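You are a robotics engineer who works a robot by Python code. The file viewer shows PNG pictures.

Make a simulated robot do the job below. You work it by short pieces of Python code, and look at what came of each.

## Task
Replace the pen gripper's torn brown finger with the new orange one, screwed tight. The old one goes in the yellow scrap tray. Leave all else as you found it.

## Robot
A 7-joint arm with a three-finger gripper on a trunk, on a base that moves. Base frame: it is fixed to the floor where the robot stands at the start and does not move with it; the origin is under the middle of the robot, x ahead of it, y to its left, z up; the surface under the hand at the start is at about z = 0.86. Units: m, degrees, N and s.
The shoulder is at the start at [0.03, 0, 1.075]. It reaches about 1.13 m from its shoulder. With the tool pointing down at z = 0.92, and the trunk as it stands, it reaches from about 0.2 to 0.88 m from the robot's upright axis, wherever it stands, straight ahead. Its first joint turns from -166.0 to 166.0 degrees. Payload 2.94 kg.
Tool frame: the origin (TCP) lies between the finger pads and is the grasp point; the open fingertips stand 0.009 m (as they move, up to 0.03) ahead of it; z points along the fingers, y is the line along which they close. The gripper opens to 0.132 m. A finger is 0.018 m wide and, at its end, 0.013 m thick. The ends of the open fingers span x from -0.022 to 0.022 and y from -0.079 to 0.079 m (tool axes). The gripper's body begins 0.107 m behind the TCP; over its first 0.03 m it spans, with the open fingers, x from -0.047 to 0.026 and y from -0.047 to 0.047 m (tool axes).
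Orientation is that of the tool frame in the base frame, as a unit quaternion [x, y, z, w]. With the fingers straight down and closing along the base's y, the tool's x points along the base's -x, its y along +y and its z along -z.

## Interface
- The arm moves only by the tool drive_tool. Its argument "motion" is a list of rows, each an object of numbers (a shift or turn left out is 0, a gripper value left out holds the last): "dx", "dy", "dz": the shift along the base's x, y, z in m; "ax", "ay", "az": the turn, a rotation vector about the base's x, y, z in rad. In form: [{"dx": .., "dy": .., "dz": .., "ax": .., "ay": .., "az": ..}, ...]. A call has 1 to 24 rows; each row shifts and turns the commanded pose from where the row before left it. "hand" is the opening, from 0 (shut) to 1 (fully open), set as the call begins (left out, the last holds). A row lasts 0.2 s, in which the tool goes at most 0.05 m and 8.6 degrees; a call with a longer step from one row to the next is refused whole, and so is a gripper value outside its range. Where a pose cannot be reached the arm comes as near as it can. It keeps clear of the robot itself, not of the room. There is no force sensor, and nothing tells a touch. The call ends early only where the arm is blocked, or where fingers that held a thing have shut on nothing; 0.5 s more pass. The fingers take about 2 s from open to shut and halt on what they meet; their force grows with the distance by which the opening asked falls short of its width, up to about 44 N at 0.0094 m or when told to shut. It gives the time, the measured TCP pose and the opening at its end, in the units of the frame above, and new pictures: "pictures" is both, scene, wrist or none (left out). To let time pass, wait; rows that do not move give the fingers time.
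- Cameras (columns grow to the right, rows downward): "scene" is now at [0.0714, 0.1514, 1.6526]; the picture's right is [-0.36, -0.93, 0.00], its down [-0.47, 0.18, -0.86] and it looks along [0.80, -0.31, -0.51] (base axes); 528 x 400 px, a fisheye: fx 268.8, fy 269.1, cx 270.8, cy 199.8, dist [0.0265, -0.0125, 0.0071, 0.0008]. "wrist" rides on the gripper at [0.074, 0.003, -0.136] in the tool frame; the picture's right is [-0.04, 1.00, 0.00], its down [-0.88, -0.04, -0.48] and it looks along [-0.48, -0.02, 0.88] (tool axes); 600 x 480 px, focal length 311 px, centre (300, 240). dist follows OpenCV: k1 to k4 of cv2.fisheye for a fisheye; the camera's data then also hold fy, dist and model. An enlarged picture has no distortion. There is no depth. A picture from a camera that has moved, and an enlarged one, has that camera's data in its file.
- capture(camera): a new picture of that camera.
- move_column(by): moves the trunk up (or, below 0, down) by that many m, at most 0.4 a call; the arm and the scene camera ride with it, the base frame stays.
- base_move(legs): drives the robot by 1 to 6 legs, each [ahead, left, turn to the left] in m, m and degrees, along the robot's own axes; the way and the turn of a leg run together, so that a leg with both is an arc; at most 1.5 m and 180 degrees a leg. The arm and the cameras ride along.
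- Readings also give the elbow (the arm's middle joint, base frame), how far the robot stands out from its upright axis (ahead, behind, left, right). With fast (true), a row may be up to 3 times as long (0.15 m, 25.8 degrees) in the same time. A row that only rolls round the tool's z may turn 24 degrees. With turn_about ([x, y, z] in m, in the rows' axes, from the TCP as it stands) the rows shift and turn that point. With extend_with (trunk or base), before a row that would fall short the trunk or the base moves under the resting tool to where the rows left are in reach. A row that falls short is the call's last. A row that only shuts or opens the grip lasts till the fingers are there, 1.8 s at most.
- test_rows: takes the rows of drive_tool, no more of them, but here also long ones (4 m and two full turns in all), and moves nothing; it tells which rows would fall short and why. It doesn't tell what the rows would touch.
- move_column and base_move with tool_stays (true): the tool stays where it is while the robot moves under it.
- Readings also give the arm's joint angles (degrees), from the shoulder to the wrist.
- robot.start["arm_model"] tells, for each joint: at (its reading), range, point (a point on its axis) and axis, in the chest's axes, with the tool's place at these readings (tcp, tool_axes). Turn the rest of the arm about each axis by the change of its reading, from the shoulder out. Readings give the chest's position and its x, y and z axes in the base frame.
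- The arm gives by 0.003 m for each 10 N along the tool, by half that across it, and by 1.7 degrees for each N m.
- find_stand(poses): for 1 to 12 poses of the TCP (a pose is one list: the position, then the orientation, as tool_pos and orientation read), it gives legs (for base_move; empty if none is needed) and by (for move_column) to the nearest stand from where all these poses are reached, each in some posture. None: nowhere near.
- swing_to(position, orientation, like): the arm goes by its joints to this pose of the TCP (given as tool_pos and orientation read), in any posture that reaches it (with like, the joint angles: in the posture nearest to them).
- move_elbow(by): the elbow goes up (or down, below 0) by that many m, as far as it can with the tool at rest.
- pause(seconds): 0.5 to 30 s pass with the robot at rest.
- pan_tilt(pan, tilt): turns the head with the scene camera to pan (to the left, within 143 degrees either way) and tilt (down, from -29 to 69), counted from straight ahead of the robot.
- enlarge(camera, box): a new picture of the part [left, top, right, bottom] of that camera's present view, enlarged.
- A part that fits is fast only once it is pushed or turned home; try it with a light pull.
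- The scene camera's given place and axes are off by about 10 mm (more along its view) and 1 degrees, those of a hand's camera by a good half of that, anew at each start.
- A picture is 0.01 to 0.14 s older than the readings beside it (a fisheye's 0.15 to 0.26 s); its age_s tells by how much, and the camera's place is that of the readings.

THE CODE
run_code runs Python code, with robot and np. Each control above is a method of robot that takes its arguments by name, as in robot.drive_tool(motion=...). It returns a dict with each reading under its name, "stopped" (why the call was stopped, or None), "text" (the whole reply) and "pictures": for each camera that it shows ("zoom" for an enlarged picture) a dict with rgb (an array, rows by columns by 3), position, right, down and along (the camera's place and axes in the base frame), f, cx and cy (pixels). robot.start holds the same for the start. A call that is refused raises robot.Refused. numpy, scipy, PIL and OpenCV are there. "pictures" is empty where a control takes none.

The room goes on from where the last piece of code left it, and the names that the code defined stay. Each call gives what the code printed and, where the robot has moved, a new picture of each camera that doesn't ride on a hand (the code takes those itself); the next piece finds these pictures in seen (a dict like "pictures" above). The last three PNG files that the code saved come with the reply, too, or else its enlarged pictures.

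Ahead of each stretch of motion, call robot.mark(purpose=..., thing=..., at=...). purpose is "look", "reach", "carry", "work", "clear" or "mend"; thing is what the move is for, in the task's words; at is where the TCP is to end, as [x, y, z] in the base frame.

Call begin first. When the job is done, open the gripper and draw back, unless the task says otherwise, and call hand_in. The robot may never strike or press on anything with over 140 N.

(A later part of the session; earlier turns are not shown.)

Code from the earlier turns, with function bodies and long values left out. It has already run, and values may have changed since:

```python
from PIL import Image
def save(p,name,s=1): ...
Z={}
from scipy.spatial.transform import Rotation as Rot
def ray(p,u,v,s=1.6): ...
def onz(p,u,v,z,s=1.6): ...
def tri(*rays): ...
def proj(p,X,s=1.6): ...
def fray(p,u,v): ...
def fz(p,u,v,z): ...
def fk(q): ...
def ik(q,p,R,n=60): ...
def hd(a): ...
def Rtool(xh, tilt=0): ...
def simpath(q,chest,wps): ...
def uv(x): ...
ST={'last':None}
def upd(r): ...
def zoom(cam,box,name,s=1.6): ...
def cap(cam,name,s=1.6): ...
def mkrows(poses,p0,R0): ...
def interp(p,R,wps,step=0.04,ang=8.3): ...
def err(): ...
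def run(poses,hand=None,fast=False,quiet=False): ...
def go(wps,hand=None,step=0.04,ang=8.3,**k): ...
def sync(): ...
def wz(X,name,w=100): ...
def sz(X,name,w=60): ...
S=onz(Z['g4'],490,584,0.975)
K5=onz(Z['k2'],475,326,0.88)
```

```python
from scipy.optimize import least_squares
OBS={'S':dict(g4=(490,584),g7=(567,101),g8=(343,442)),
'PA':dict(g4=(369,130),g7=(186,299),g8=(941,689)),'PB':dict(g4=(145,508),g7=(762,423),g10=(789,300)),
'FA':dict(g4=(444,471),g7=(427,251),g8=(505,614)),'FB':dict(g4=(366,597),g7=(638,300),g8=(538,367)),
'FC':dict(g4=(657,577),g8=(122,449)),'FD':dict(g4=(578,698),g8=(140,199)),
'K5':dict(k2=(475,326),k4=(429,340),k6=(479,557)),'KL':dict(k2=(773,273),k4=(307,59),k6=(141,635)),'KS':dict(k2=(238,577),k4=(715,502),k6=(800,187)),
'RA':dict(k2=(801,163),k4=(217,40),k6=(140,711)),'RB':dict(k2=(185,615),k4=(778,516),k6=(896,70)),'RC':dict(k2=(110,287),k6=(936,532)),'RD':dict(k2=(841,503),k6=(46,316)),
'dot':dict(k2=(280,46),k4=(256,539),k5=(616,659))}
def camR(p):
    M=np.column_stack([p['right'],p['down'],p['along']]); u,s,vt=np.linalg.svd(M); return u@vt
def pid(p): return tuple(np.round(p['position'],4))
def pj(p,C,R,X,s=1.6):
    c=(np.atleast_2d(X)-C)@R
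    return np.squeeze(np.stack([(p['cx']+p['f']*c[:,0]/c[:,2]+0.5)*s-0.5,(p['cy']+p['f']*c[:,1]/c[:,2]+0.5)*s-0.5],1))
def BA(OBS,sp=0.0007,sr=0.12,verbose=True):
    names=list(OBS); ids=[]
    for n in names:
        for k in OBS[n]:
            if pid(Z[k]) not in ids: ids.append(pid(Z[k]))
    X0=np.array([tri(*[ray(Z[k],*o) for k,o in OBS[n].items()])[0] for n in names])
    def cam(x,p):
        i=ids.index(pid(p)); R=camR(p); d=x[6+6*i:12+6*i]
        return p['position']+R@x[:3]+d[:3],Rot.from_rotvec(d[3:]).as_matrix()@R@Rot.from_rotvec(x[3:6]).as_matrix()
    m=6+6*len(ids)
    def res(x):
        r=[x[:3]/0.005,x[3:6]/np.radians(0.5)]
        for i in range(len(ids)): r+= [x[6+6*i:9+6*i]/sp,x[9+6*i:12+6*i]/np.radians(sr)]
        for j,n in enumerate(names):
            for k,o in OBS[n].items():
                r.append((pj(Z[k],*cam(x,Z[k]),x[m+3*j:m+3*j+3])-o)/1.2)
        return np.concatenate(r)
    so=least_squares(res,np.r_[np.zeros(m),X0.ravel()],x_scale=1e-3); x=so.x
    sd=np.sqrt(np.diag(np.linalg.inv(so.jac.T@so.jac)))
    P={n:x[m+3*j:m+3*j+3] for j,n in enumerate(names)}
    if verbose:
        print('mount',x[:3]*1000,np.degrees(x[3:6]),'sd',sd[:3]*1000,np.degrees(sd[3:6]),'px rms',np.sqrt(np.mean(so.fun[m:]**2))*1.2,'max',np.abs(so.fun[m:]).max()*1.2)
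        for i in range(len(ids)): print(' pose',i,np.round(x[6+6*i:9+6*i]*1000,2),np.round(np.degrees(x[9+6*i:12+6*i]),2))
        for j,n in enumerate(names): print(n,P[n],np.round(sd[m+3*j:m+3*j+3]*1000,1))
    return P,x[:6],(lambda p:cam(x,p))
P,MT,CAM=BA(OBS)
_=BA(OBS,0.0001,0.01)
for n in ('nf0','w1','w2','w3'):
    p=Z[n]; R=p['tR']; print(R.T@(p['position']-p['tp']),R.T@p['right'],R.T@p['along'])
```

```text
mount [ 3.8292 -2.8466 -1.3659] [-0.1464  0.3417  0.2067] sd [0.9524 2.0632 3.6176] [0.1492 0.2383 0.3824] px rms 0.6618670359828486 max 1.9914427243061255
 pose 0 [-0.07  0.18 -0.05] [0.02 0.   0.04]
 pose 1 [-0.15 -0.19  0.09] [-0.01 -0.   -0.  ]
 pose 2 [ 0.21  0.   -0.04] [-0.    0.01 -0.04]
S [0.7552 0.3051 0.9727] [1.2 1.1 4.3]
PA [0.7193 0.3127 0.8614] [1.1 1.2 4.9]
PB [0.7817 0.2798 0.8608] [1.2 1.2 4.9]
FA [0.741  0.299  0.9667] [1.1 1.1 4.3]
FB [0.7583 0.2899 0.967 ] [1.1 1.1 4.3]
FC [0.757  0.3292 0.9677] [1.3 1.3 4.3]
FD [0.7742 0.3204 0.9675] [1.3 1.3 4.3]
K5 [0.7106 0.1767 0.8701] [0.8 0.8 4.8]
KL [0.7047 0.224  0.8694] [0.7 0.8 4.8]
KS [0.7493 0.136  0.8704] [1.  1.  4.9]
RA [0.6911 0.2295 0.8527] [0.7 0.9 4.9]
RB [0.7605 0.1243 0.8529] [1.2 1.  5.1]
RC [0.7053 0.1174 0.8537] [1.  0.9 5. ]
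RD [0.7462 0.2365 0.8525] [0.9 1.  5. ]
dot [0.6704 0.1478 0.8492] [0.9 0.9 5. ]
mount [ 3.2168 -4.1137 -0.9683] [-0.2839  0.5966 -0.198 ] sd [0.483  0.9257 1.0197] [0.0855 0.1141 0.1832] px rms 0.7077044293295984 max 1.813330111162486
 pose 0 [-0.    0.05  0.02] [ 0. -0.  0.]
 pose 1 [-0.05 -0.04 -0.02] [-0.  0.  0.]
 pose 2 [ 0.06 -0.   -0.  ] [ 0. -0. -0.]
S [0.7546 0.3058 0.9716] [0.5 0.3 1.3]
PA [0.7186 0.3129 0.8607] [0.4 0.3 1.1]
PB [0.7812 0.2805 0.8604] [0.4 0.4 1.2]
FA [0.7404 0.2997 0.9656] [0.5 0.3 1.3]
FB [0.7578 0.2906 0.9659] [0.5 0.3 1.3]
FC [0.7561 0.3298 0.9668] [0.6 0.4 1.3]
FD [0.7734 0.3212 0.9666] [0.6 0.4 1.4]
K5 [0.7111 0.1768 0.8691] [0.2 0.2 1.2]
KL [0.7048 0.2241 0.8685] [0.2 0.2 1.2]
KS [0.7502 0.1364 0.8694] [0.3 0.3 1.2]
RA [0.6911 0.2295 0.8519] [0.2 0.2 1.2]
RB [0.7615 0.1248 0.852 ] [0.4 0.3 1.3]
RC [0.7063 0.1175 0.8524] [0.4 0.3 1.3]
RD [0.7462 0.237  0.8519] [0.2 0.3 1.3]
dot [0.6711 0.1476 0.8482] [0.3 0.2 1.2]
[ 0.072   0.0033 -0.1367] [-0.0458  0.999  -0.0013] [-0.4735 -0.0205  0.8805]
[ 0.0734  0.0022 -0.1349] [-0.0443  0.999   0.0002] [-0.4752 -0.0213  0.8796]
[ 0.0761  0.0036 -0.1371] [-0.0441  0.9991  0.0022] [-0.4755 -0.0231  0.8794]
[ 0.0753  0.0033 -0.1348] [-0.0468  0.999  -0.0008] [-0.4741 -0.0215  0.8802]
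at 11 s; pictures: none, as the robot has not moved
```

```python
P,MT,CAM=BA(OBS,0.00015,0.015,False)
CT=np.array([0.0742,0.0031,-0.1359]); a_=np.array([-0.4755,-0.0213,0.8795]);a_/=np.linalg.norm(a_); r_=np.array([-0.0447,0.999,0]); r_-=a_*(r_@a_); r_/=np.linalg.norm(r_); CR=np.column_stack([r_,np.cross(a_,r_),a_])
def toolof(p):
    R=camR(p)@CR.T; return p['position']-R@CT,R
def cam(p):
    R=camR(p); return p['position']+R@MT[:3],R@Rot.from_rotvec(MT[3:]).as_matrix()
def cray(n,u,v,s=1.6):
    p=Z[n];C,R=cam(p); d=R@np.array([((u+.5)/s-.5-p['cx'])/p['f'],((v+.5)/s-.5-p['cy'])/p['f'],1]); return C,d/np.linalg.norm(d)
def cz(n,u,v,z):
    o,d=cray(n,u,v); return o+d*(z-o[2])/d[2]
def tray(n,u,v):
    o,d=cray(n,u,v); t,R=toolof(Z[n]); return R.T@(o-t),R.T@d
def tx(n,u,v,val,ax=0):
    o,d=tray(n,u,v); return o+d*(val-o[ax])/d[ax]
print('cam in tool',tray('f3',0,0)[0])
print('thumb tip',tx('f3',338,228,0.009),'finger tip',tx('f3',538,92,0.022),'finger tip far',tx('f3',543,272,0.004),'f2',tx('f3',545,342,-0.004),'thumb far',tx('f3',351,392,-0.009))
print('thumb pad base',tx('f3',308,337,0.009),'finger pad base',tx('f3',566,182,0.022),'outer',tx('f3',200,255,0.008),tx('f3',682,110,0.021),'knuckle',tx('f3',83,370,0.009),tx('f3',795,205,0.022))
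print('open',tx('f1',722,92,0.009),tx('f1',752,217,-0.009),tx('f2',274,70,0.022),tx('f2',256,194,0.004),tx('f2',247,244,-0.004),tx('f2',232,350,-0.022))
for n,c in (('w1',[0.6852,0.1783,1.2168]),('w2',[0.695,0.195,1.15]),('w3',[0.685,0.195,1.07])): print(n,(toolof(Z[n])[0]-c)*1000)
print(np.degrees(Rot.from_matrix(toolof(Z['w3'])[1]@ST['cR'].T).as_rotvec()))
d=P['K5']-P['KL']; KH=np.degrees(np.arctan2(d[1],d[0]));print('key heading',KH)
ex,ey=hd(KH),hd(KH+90)
def kf(x): x=x-P['K5']; return np.round([x@ex*1e3,x@ey*1e3,x[2]*1e3],1)
for n in ('KL','KS','RA','RB','RC','RD','dot'):print(n,kf(P[n]))
zb=P['K5'][2]-0.005
print([kf(cz('k6',*a,zb)) for a in [(255,682),(174,299),(757,568),(704,146),(910,535)]])
hx=[cz('g7',*a,P['S'][2]-0.0005) for a in [(554,69),(589,67),(601,105),(582,141),(549,137),(533,101)]]
c=np.mean(hx,0);print(c,[(round(np.degrees(np.arctan2(*(h-c)[1::-1]))%60,1),round(np.linalg.norm(h-c)*1e3,2)) for h in hx])
d=P['FC']+P['FD']-P['FA']-P['FB'];FH=np.degrees(np.arctan2(d[1],d[0]));print('finger heading',FH,np.degrees(np.arctan2(*(P['PB']-P['PA'])[1::-1]))+90)
def gf(x): x=x-P['S']; return np.round([x@hd(FH)*1e3,x@hd(FH+90)*1e3,x[2]*1e3],1)
for n in ('FA','FB','FC','FD','PA','PB'):print(n,gf(P[n]))
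def onplane(n,u,v,nrm,x0):
    o,d=cray(n,u,v); return o+d*((x0-o)@nrm)/(d@nrm)
for nm,a,w in [('brown top outer',(510,425),11),('brown top inner',(388,376),11),('brown low outer',(696,420),11),('brown low inner',(590,372),11),('rib',(370,367),10),('or top inner',(185,290),11),('or top outer',(66,237),11),('foot',(833,419),10),('or foot inner top',(543,284),10),('or foot inner bot',(609,288),10),('br inner top',(762,380),10),('or outer',(118,97),10)]:
    print(nm,gf(onplane('g9',*a,hd(FH+90),P['S']-hd(FH+90)*w/1000)))
Image.open('g7.png').crop((490,20,650,190)).resize((800,850),Image.BICUBIC).save('c.png')
```

```text
cam in tool [ 0.0779  0.0067 -0.1348]
thumb tip [ 0.009  -0.0088  0.0383] finger tip [0.022  0.0113 0.0385] finger tip far [0.004  0.0113 0.0369] f2 [-0.004   0.0114  0.0375] thumb far [-0.009  -0.0088  0.0378]
thumb pad base [ 0.009 -0.01   0.013] finger pad base [0.022  0.0128 0.014 ] outer [ 0.008  -0.0223  0.0351] [0.021  0.0247 0.0345] knuckle [ 0.009  -0.0288  0.0081] [0.022  0.031  0.0067]
open [ 0.009  -0.0655  0.0176] [-0.009  -0.0656  0.017 ] [0.022  0.0682 0.0182] [0.004  0.0681 0.0175] [-0.004   0.0679  0.0176] [-0.022   0.0681  0.0174]
w1 [ 0.7924 -0.8524 -1.0708]
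w2 [-1.0006  2.654   1.4516]
w3 [-1.022   0.1923  0.2491]
[-0.1347  0.2109 -0.0684]
key heading -82.57824899643413
KL [-47.7   0.   -0.5]
KS [45.2 33.5  0.2]
RA [-54.8 -12.9 -17.2]
RB [ 58.2  43.2 -17.2]
RC [ 58.2 -12.5 -16.6]
RD [-55.   42.7 -17.3]
dot [ 23.8 -43.5 -20.9]
[array([-34.2, -10.5,  -5. ]), array([-34.2,  40.3,  -5. ]), array([ 35. , -10.3,  -5. ]), array([34.6, 40.7, -5. ]), array([ 54.3, -10.4,  -5. ])]
[0.7551 0.3056 0.9712] [(np.float64(41.0), np.float64(2.71)), (np.float64(38.8), np.float64(3.05)), (np.float64(40.6), np.float64(2.84)), (np.float64(39.1), np.float64(2.94)), (np.float64(39.3), np.float64(2.82)), (np.float64(39.5), np.float64(3.02))]
finger heading 62.59731709321348 62.55042071775954
FA [-12.    9.8  -6. ]
FB [-12.1  -9.8  -5.7]
FC [22.1  9.6 -4.9]
FD [22.3 -9.7 -5.1]
PA [ -10.1   35.3 -111.1]
PB [ -10.2  -35.3 -111.5]
brown top outer [ 19.9 -11.   35.7]
brown top inner [ 29.1 -11.   36.6]
brown low outer [ 19.3 -11.   16.4]
brown low inner [ 29. -11.  16.]
rib [ 33.4 -10.   33.4]
or top inner [ 45.2 -11.   37.1]
or top outer [ 55.2 -11.   36.9]
foot [ 20.7 -10.   -2.8]
or foot inner top [ 50.3 -10.   -5.2]
or foot inner bot [ 49.6 -10.  -12.4]
br inner top [ 29.1 -10.   -5. ]
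or outer [ 92.  -10.   -5.8]
at 11 s; pictures: c.png
```

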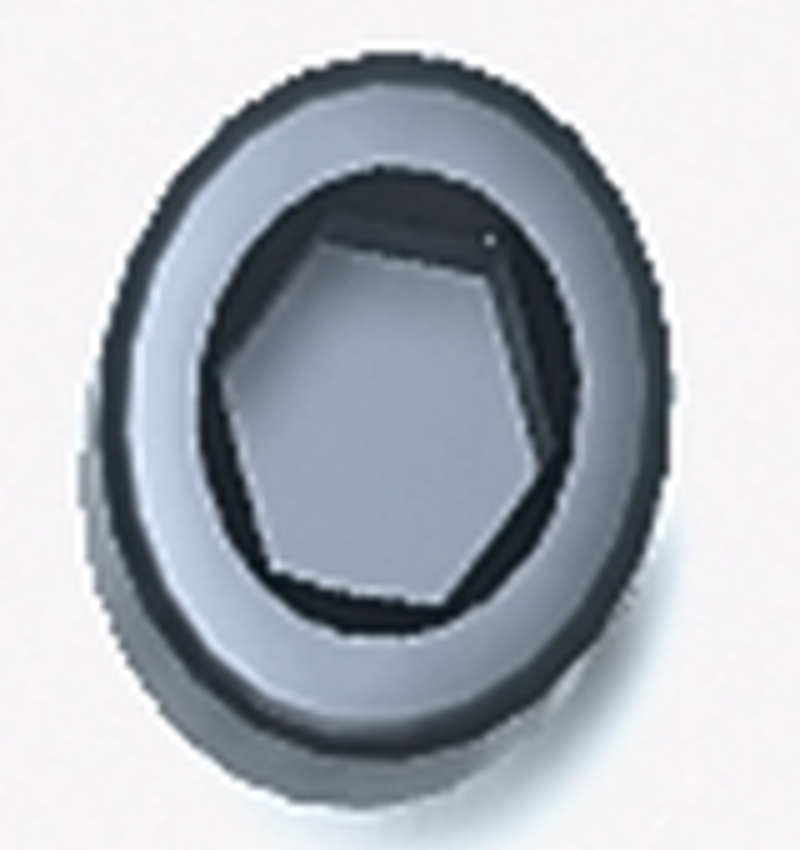

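```python
FING=[('f1',(722,92),(0.009,-0.0662,0.009)),('f1',(752,217),(-0.009,-0.0662,0.009)),('f2',(274,70),(0.022,0.0662,0.009)),('f2',(256,194),(0.004,0.0662,0.009)),('f2',(247,244),(-0.004,0.0662,0.009)),('f2',(232,350),(-0.022,0.0662,0.009))]
def BA(OBS,sp=0.0007,sr=0.12,verbose=True,show=None):
    names=list(OBS); ids=[]
    for n in names:
        for k in OBS[n]:
            if pid(Z[k]) not in ids: ids.append(pid(Z[k]))
    X0=np.array([tri(*[ray(Z[k],*o) for k,o in OBS[n].items()])[0] for n in names])
    RR={k:(ids.index(pid(Z[k])),camR(Z[k])) for n in names for k in OBS[n]}
    def cam(x,p,i=None,R=None):
        if i is None: i=ids.index(pid(p)); R=camR(p)
        d=x[6+6*i:12+6*i]
        return p['position']+R@x[:3]+d[:3],Rot.from_rotvec(d[3:]).as_matrix()@R@Rot.from_rotvec(x[3:6]).as_matrix()
    m=6+6*len(ids)
    def res(x):
        r=[x[:3]/0.004,x[3:6]/np.radians(0.5)]
        for i in range(len(ids)): r+= [x[6+6*i:9+6*i]/sp,x[9+6*i:12+6*i]/np.radians(sr)]
        cs={k:cam(x,Z[k],*RR[k]) for k in RR}
        Q={n:x[m+3*j:m+3*j+3] for j,n in enumerate(names)}
        for n in names:
            for k,o in OBS[n].items(): r.append((pj(Z[k],*cs[k],Q[n])-o)/1.2)
        for grp in LEVEL:
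            zz=np.array([Q[n][2] for n in grp if n in Q]); r.append((zz-zz.mean())/0.0002)
        for k,o,X in FING: r.append((pj(Z[k],CT+CR@x[:3],CR@Rot.from_rotvec(x[3:6]).as_matrix(),X)-o)/6)
        return np.concatenate(r)
    so=least_squares(res,np.r_[np.zeros(m),X0.ravel()],x_scale=1e-3); x=so.x
    sd=np.sqrt(np.diag(np.linalg.inv(so.jac.T@so.jac)))
    P={n:x[m+3*j:m+3*j+3] for j,n in enumerate(names)}
    if verbose:
        print('chi2',2*so.cost,'mount',x[:3]*1000,np.degrees(x[3:6]),'sd',sd[:3]*1000,np.degrees(sd[3:6]),'px rms',np.sqrt(np.mean(so.fun[m:-12]**2))*1.2,'max',np.abs(so.fun[m:-12]).max()*1.2,'fing px',np.round(so.fun[-12:]*6))
        for i in range(len(ids)): print(' pose',i,np.round(x[6+6*i:9+6*i]*1000,2),np.round(np.degrees(x[9+6*i:12+6*i]),2))
        for j,n in enumerate(names):
            if show is None or n in show: print(n,P[n],np.round(sd[m+3*j:m+3*j+3]*1000,1))
    return P,x[:6],(lambda p:cam(x,p))
LEVEL=[('PA','PB','PC','PD'),('FA','FB'),('K5','KL','KS'),('RA','RB','RC','RD')]
_=BA(OBS,0.0001,0.01,show=('S','K5','dot'))
P,MT,CAM=BA(OBS,0.0008,0.1,show=('S','K5','dot'))
```

```text
chi2 72.67754802369346 mount [ 2.1225  0.1371 -5.3455] [-0.0488  0.7309 -0.345 ] sd [0.3672 0.4065 0.549 ] [0.0599 0.0924 0.148 ] px rms 0.8186591362084306 max 2.5959161549341165 fing px [-11.   1.  -8.   1.   1.   5.  -0.   5.   0.   6.  -2.   7.]
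 pose 0 [-0.15  0.08  0.04] [0.   0.01 0.01]
 pose 1 [ 0.05 -0.22 -0.02] [-0.01 -0.   -0.  ]
 pose 2 [ 0.1   0.14 -0.01] [ 0.01 -0.   -0.  ]
S [0.7538 0.3056 0.9774] [0.4 0.3 0.6]
K5 [0.7108 0.1765 0.873 ] [0.2 0.2 0.9]
dot [0.6708 0.147  0.8519] [0.2 0.2 1. ]
chi2 35.32203194331281 mount [ 2.7485  0.2703 -6.5157] [-0.1676  0.4117  0.0557] sd [0.5814 0.4946 0.7806] [0.122  0.1555 0.2243] px rms 0.6649741930348269 max 2.055797846852556 fing px [-4.  2. -0.  1. -0. -1. -1. -1.  0.  0. -1.  1.]
 pose 0 [-0.55  0.56 -0.05] [0.04 0.02 0.02]
 pose 1 [ 0.34 -0.62 -0.06] [-0.01 -0.03  0.  ]
 pose 2 [0.21 0.06 0.11] [ 0.01  0.02 -0.  ]
S [0.7544 0.3046 0.9794] [0.8 0.9 1.8]
K5 [0.7103 0.1763 0.8765] [0.7 0.7 2.7]
dot [0.6703 0.1473 0.8556] [0.7 0.7 2.9]
at 11 s; pictures: none, as the robot has not moved
```

```python
d=P['K5']-P['KL']; KH=np.degrees(np.arctan2(d[1],d[0]));print(KH)
RK=Rtool(KH,30); KC=P['K5']-[0,0,0.0025]-hd(KH)*0.004
G=KC-RK[:,2]*0.0245
pre=G-RK[:,2]*0.06
ch=np.array(ST['last']['chest position']);print(ch,ST['last']['trunk travel left (down, up)'])
for dz in (0,0.05,0.1):
    simpath(ST['q'],ch+[0,0,dz],[('now',ST['cp'],ST['cR']),('pre',pre,RK),('g',G,RK),('up',G+[0,0,0.03],RK)])
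print(robot.test_rows(motion=mkrows([(pre,RK),(G,RK)],ST['cp'],ST['cR']))['text'])
```

```text
-82.76483884931984
[0.2248 0.4463 1.0734] [-0.139, 0.401]
now [ 36.   2.  25.  90.  13.  71. 144.] 0.0 min j6 71
pre [ 46.  -5.  32. 115.  53.  30. 172.] 0.0001 min j6 30
g [ 42.  -1.  38. 110.  62.  25. 165.] 0.0 min j6 25
up [ 42.  -2.  34. 112.  57.  27. 171.] 0.0 min j6 25
now [ 36.   3.  28.  92.  13.  65. 142.] 0.0 min j6 65
pre [ 46.  -8.  45. 108.  59.  27. 165.] 0.0 min j6 27
g [ 42.  -4.  53. 101.  68.  24. 158.] 0.0 min j6 24
up [ 42.  -4.  47. 104.  63.  25. 164.] 0.0 min j6 24
now [ 36.   5.  31.  93.  14.  60. 141.] 0.0 min j6 60
pre [ 46.  -5.  52. 105.  69.  25. 154.] 0.0 min j6 25
g [ 42.  -1.  60.  96.  77.  23. 148.] 0.0 min j6 23
up [ 42.  -2.  54. 100.  73.  23. 153.] 0.0 min j6 23
every row is in reach
at 11 s; pictures: scene
```

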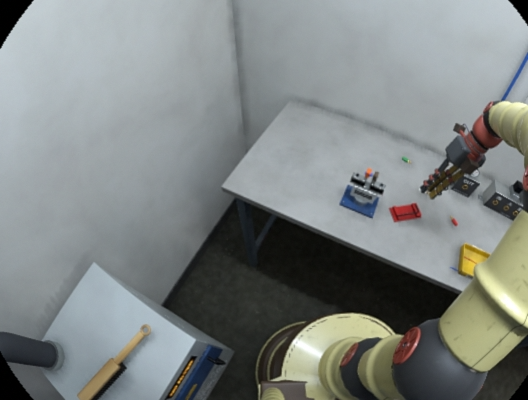

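```python
pre=G-RK[:,2]*0.045
go([(pre,RK)],hand=0.125)
def cerr(name=None):
    p=Z[name] if name else robot.capture(camera='wrist')['pictures']['wrist']; t,R=toolof(p)
    print('cam-derived err',np.round((t-ST['cp'])*1000,2),np.round(np.degrees(Rot.from_matrix(R@ST['cR'].T).as_rotvec()),2))
cap('wrist','w4');cerr('w4');wz(P['S'],'g11',130);wz(P['K5']+hd(KH)*0.02+hd(KH+90)*0.01,'k7',240)
```

```text
t 13.2 p [0.6739 0.1754 0.9338] err [-1.44 -0.49 -0.35] [ 0.21 -0.05  0.12] gap 0.0167 q [ 45.5  -8.9  40.2 110.1  53.2  30.1 172.5]
cam-derived err [-0.53 -1.9   1.77] [ 0.11 -0.1   0.16]
at 13 s; pictures: scene, w4.png, g11.png, k7.png
```

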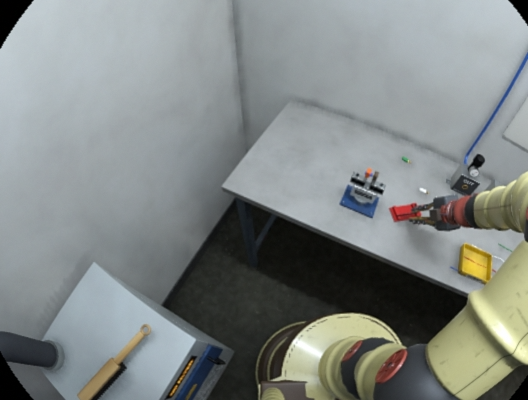

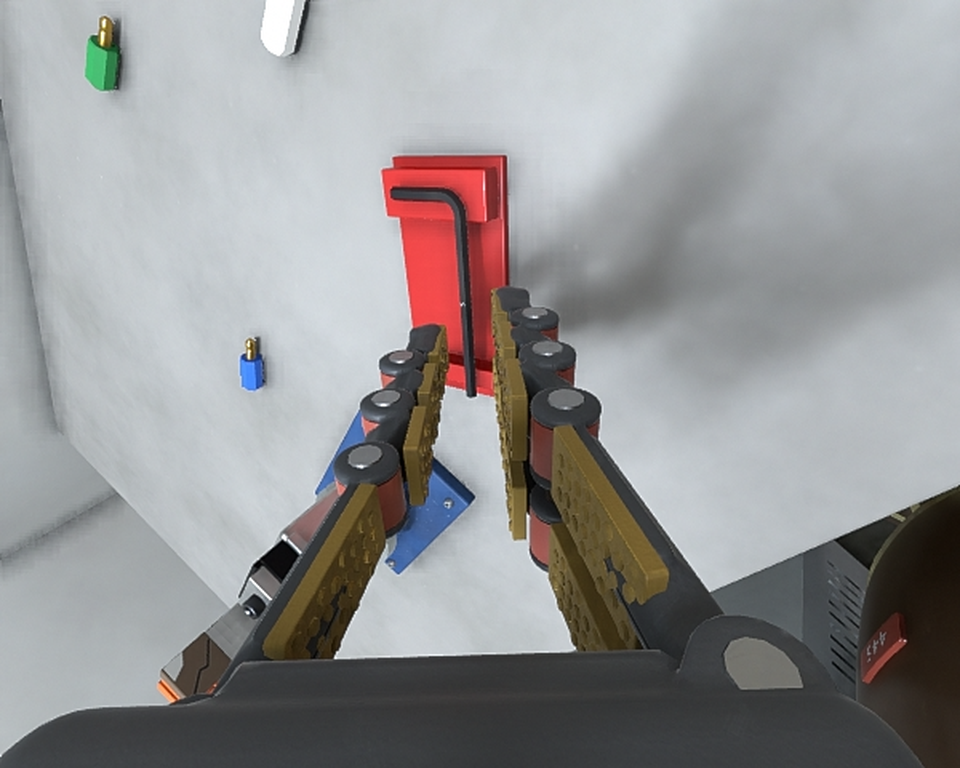

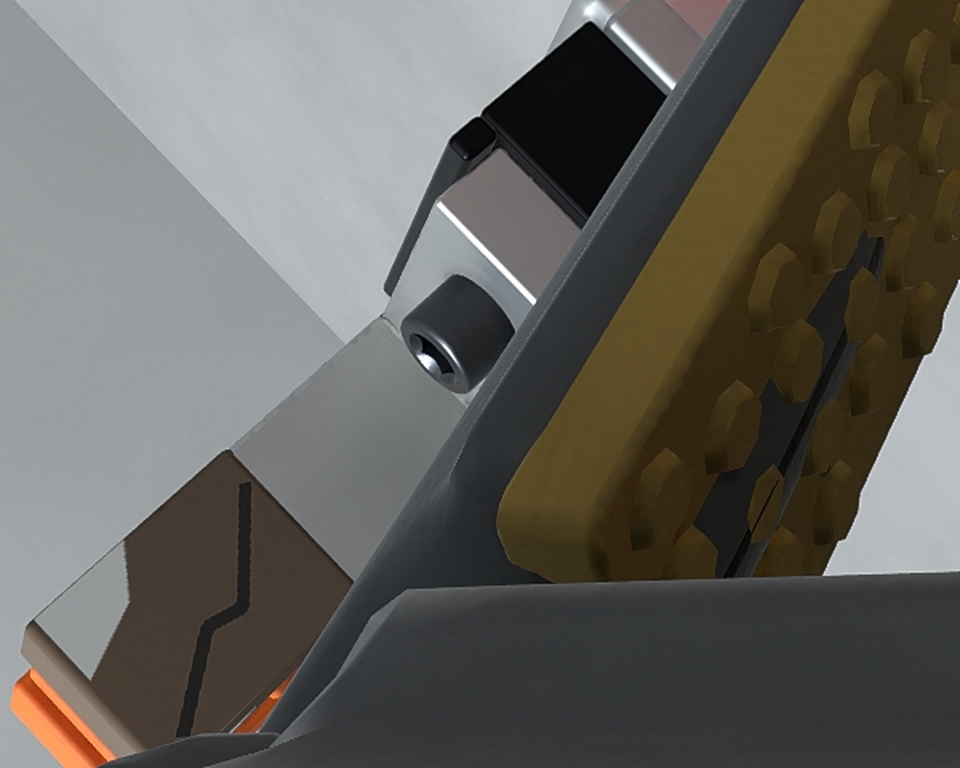

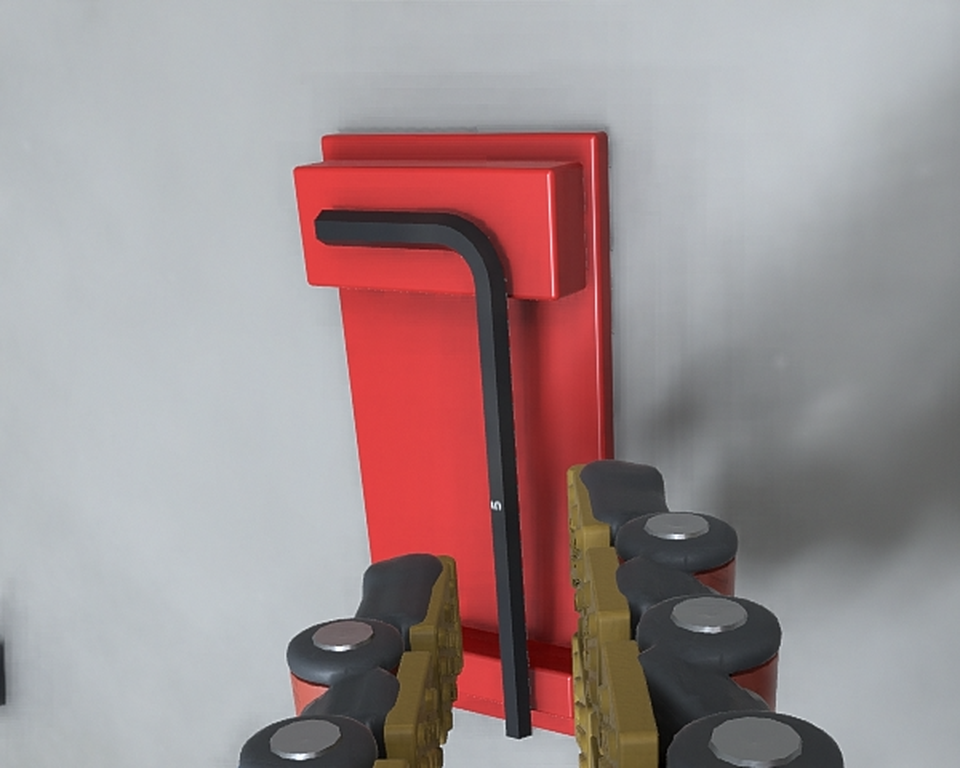

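```python
zoom('wrist',[225,290,325,370],'g12');zoom('wrist',[230,85,330,165],'k8');zoom('wrist',[245,175,345,255],'k9')
```

```text
at 13 s; pictures: g12.png, k8.png, k9.png
```

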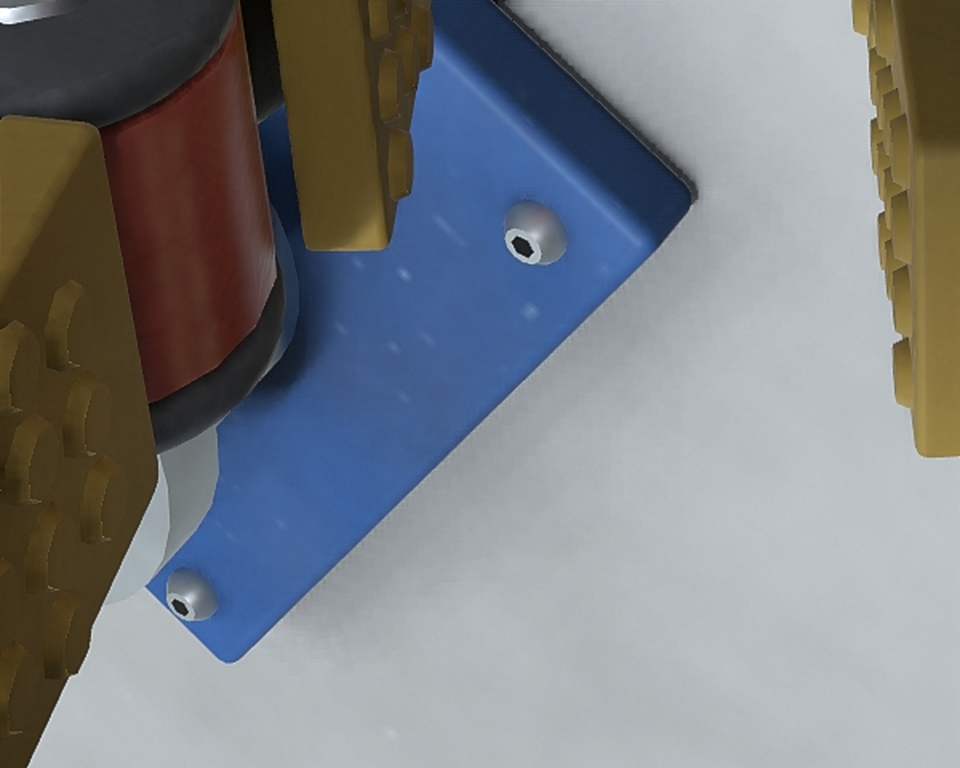

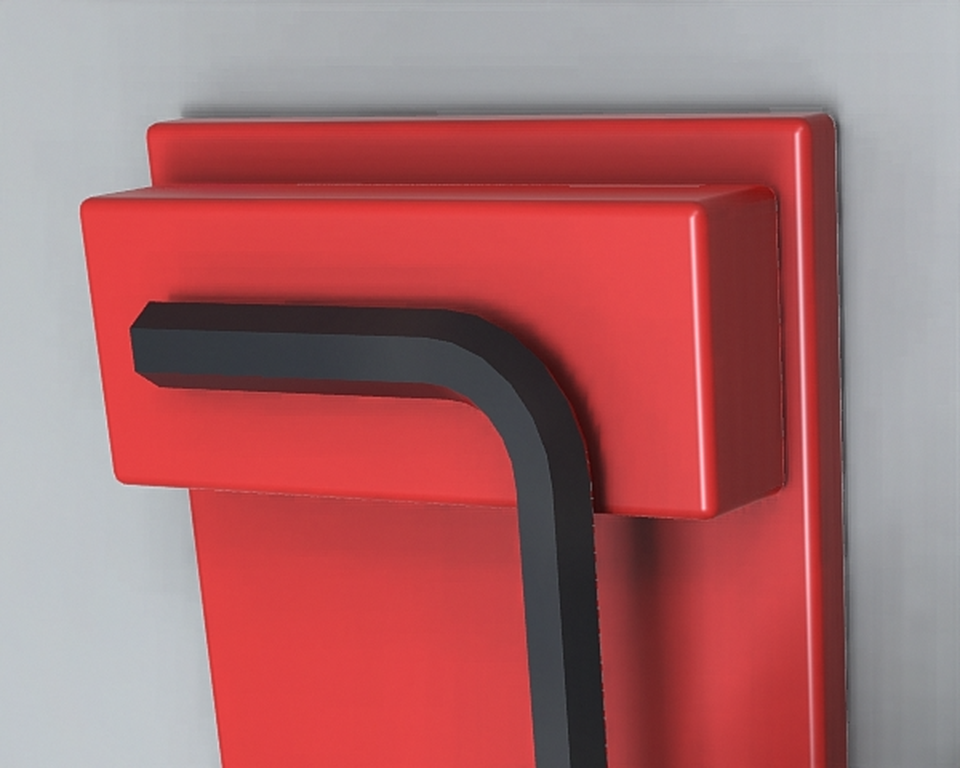

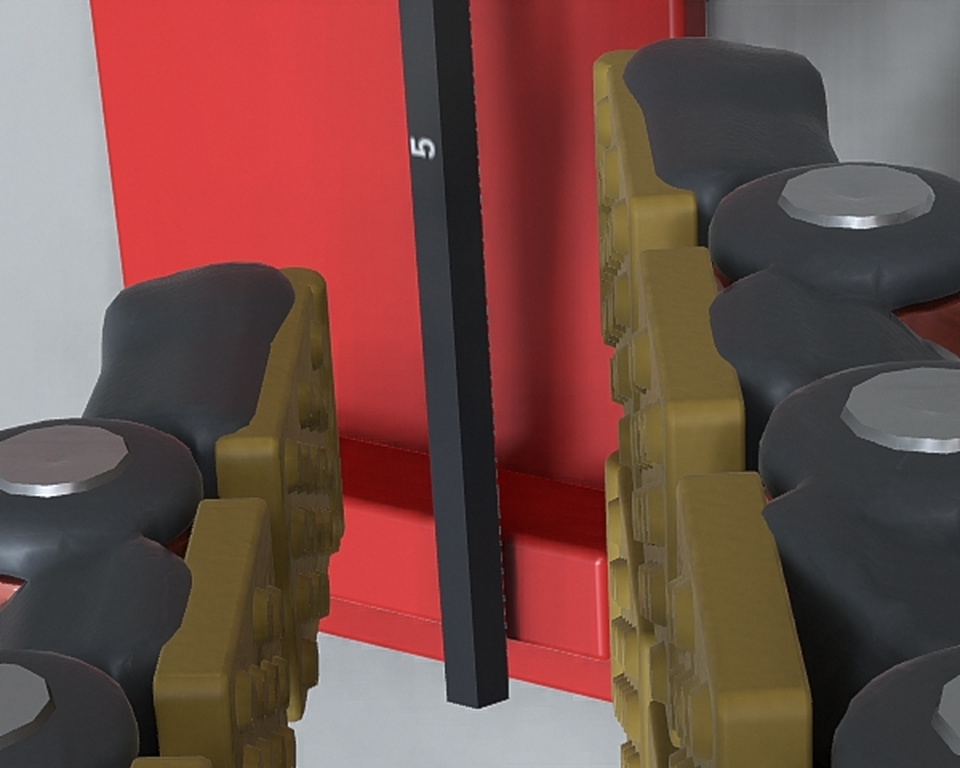

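```python
def add(k,**pts):
    for n,o in pts.items(): OBS.setdefault(n,{})[k]=o
add('g12',PA=(522,246),PC=(180,606));add('g4',PC=(874,390));add('g11',S=(431,355),FB=(436,203),FD=(384,318))
add('k8',KS=(133,350),RB=(148,127),RC=(803,122));add('k9',K5=(423,148),KL=(462,705));add('k7',dot=(782,360))
P,MT,CAM=BA(OBS,0.0008,0.1)
def truetool(p):
    C,R=CAM(p); Rn=R@Rot.from_rotvec(MT[3:]).as_matrix().T; Cn=C-Rn@MT[:3]; Rt=Rn@CR.T; return Cn-Rt@CT,Rt
t,R=truetool(Z['k9']); print((t-ST['cp'])*1e3,np.degrees(Rot.from_matrix(R@ST['cR'].T).as_rotvec()))
for n in ('K5','KL','KS'): print(n,R.T@(P[n]-[0,0,0.0025]-t))
print(tx('k9',324,271,0.009),tx('k9',595,56,0.022),tx('k9',345,532,-0.009),tx('k9',603,340,0.004))
print(np.linalg.norm(P['FA']-P['FB']),np.linalg.norm(P['PA']-P['PB']),np.linalg.norm(P['PA']-P['PC']),[kf(P[n]) for n in ('KL','KS','RC','dot')])
for n,c in (('g4',[0.6852,0.1783,1.2168]),('g7',[0.695,0.195,1.15]),('g8',[0.685,0.195,1.07])): print(n,(truetool(Z[n])[0]-c)*1000)
```

```text
chi2 67.55637586286292 mount [ 2.7693  0.4721 -6.277 ] [-0.1645  0.4384  0.0145] sd [0.4793 0.3693 0.7113] [0.0759 0.1208 0.1806] px rms 0.8191503129706902 max 2.265469025418838 fing px [-5. -0. -2. -1. -0. -2. -1. -2.  0. -1. -1. -0.]
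 pose 0 [-0.17  0.34 -0.22] [ 0.02 -0.01  0.04]
 pose 1 [ 0.46 -1.05 -0.24] [-0.02 -0.03  0.02]
 pose 2 [0.45 0.23 0.97] [0.   0.02 0.06]
 pose 3 [-0.74  0.48 -0.51] [ 0.04  0.03 -0.07]
S [0.7542 0.3035 0.9819] [0.7 0.7 1. ]
PA [0.7186 0.3111 0.8712] [0.7 0.7 1.3]
PB [0.7805 0.2787 0.8712] [0.7 0.7 1.4]
FA [0.7401 0.2976 0.9758] [0.7 0.6 1. ]
FB [0.7573 0.2886 0.9759] [0.7 0.6 1. ]
FC [0.7558 0.3275 0.9768] [0.8 0.8 1.1]
FD [0.7729 0.3191 0.9763] [0.8 0.7 1.1]
K5 [0.7106 0.1762 0.8792] [0.5 0.5 1.3]
KL [0.7045 0.2231 0.8789] [0.5 0.5 1.3]
KS [0.7492 0.136  0.8791] [0.6 0.6 1.3]
RA [0.691  0.2284 0.8626] [0.5 0.6 1.4]
RB [0.7604 0.1244 0.8626] [0.7 0.6 1.4]
RC [0.7058 0.1172 0.8628] [0.6 0.6 1.4]
RD [0.7456 0.2356 0.8626] [0.6 0.6 1.4]
dot [0.6708 0.1472 0.8576] [0.6 0.5 1.4]
PC [0.7648 0.3993 0.8712] [1.  1.  1.4]
[-1.2143 -1.4262  1.2863] [ 0.1462 -0.0767  0.0838]
K5 [ 0.0031 -0.0021  0.0691]
KL [-0.0443 -0.0018  0.0693]
KS [ 0.0478 -0.0308  0.0857]
[ 0.009  -0.0081  0.0285] [0.022  0.0088 0.0279] [-0.009  -0.0081  0.0289] [0.004  0.0087 0.0278]
0.01933465222141888 0.06989304830571473 0.0995458037313744 [array([-47.3,  -0. ,  -0.3]), array([44.8, 33.1, -0.1]), array([ 57.9, -12.4, -16.5]), array([ 23.6, -43.3, -21.6])]
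g4 [ 0.6567 -0.405  -1.2766]
g7 [-0.4398  1.5519  1.2208]
g8 [-0.6619  0.343   1.2368]
at 13 s; pictures: none, as the robot has not moved
```

```python
G=ST['cp']+RK@np.array([-0.001,-0.0022,0.0455])
go([(G-RK[:,2]*0.01,RK,0.02),(G,RK,0.005)])
cap('wrist','w5');cerr('w5');zoom('wrist',[205,45,355,165],'k10');zoom('wrist',[235,170,355,266],'k11');sz(P['K5'],'k12',50)
```

```text
t 14.2 p [0.6979 0.1805 0.8983] err [-1.77  0.51  2.45] [0.13 0.03 0.1 ] gap 0.0167 q [ 42.7  -5.6  44.2 106.4  59.   26.7 168.1]
cam-derived err [-1.39  0.84  3.05] [ 0.16 -0.01  0.18]
at 14 s; pictures: scene, k10.png, k11.png, k12.png
```

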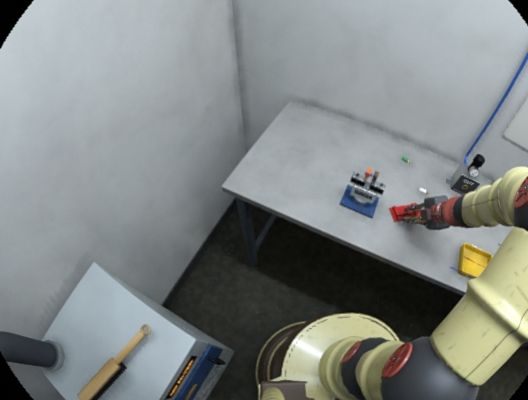

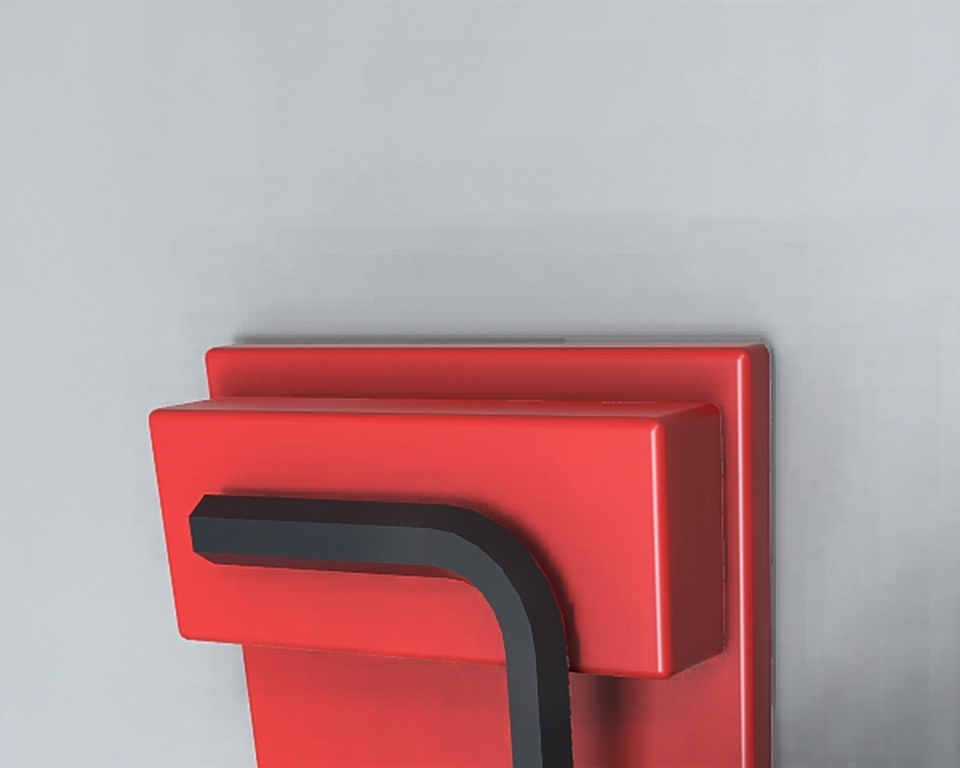

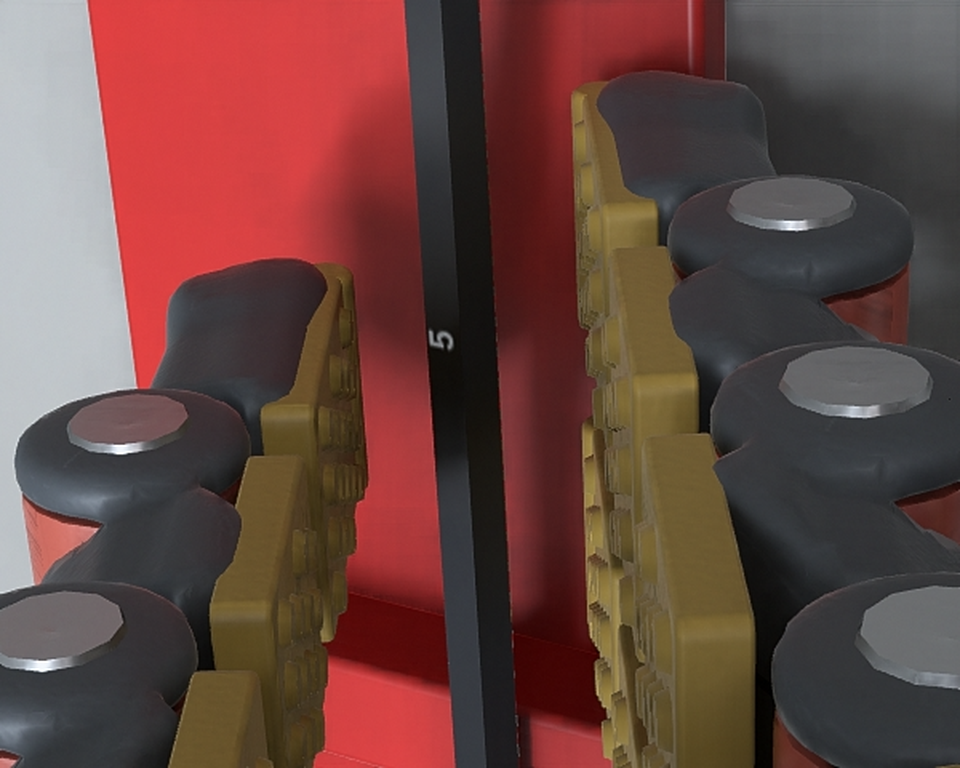

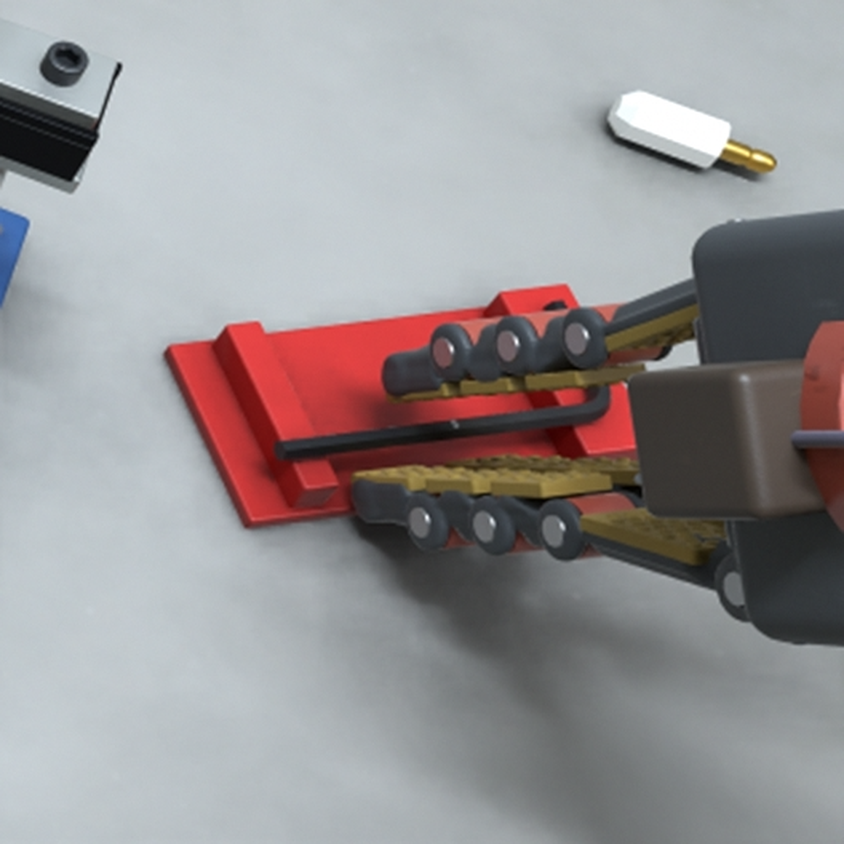

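```python
add('k10',KS=(191,533),RB=(206,353),RC=(748,349));add('k11',K5=(441,340))
P,MT,CAM=BA(OBS,0.0008,0.1,show=('S','K5'))
t,R=truetool(Z['k10']); print((t-ST['cp'])*1e3,np.degrees(Rot.from_matrix(R@ST['cR'].T).as_rotvec()))
for n in ('K5','KL','KS','RA','RC'): print(n,R.T@(P[n]-[0,0,0.0025*(n[0]=='K')]-t))
sz(ST['p']-RK[:,2]*0.09,'hand3',110)
```

```text
chi2 75.7593786266961 mount [ 2.6672  0.5017 -6.4049] [-0.1579  0.4744 -0.041 ] sd [0.476  0.3664 0.6872] [0.0756 0.1199 0.1785] px rms 0.8319356231003826 max 2.2880433685809294 fing px [-5. -1. -2. -2. -1. -1. -2. -2. -0. -1. -2.  0.]
 pose 0 [ 0.01  0.42 -0.31] [ 0.03 -0.03  0.04]
 pose 1 [ 0.51 -1.04 -0.25] [-0.01 -0.04  0.02]
 pose 2 [0.47 0.44 1.03] [0.02 0.02 0.06]
 pose 3 [-0.45  0.72 -0.33] [ 0.09  0.01 -0.07]
 pose 4 [-0.55 -0.53 -0.14] [-0.07  0.02 -0.01]
S [0.7542 0.3037 0.9824] [0.6 0.6 0.9]
K5 [0.7108 0.1764 0.8798] [0.5 0.5 1. ]
[-1.96    0.1443  2.7765] [0.0879 0.0074 0.1758]
K5 [ 0.0054 -0.0002  0.0247]
KL [-0.0419  0.0001  0.025 ]
KS [ 0.0501 -0.0288  0.0413]
RA [-0.0489  0.018   0.0307]
RC [0.0633 0.0175 0.0306]
at 14 s; pictures: hand3.png
```

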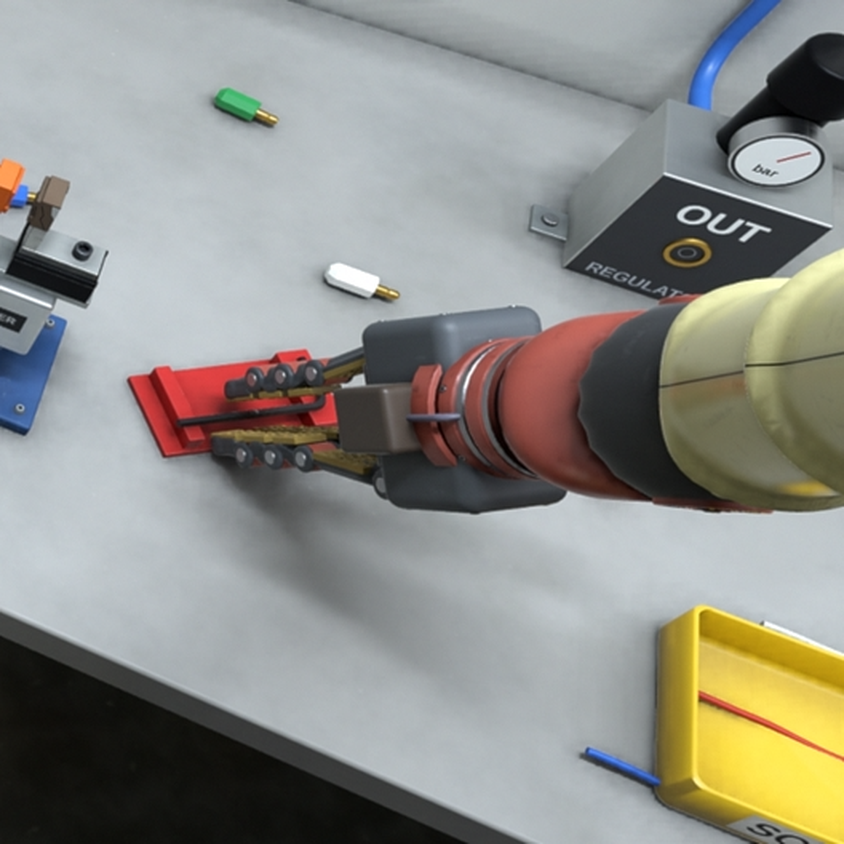

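```python
G=ST['cp']+RK@np.array([0,-0.0002,0.0007])
go([(G,RK)])
r=robot.drive_tool(motion=[{}],hand=0.0);upd(r);print(r['text'],err())
cerr();zoom('wrist',[205,45,355,165],'k13');zoom('wrist',[235,170,355,266],'k14');sz(P['K5'],'k15',50)
```

```text
t 14.9 p [0.6976 0.1805 0.8984] err [-2.59  0.45  3.06] [-0.02 -0.14  0.06] gap 0.0165 q [ 42.5  -5.6  44.2 106.4  59.1  26.5 168.2]
time: 15.8
tool_pos: [0.6989, 0.1813, 0.8968]
orientation: [0.726, -0.637, 0.17, -0.195]
finger_gap: 0.0049
joint angles: [42.6, -5.6, 44.4, 106.4, 59.3, 26.5, 167.9]
elbow: [0.3638, 0.3466, 1.4486]
joints allow a turn about the tool's z of: [10.0, -360.0]
trunk travel left (down, up): [-0.139, 0.401]
robot x, y, heading: [0.2226, 0.4516, 0.3]
stands out: [0.503, 0.291, 0.271, 0.373]
chest position: [0.2244, 0.4461, 1.0732]
chest axes: [[1.0, 0.004, -0.0028], [-0.004, 1.0, 0.001], [0.0028, -0.0009, 1.0]]
head pan, tilt: [0.0, 56.0] (array([-1.29,  1.25,  1.46]), array([0.09, 0.02, 0.26]))
cam-derived err [-2.42  1.34  1.83] [0.04 0.14 0.2 ]
at 16 s; pictures: scene, k13.png, k14.png, k15.png
```

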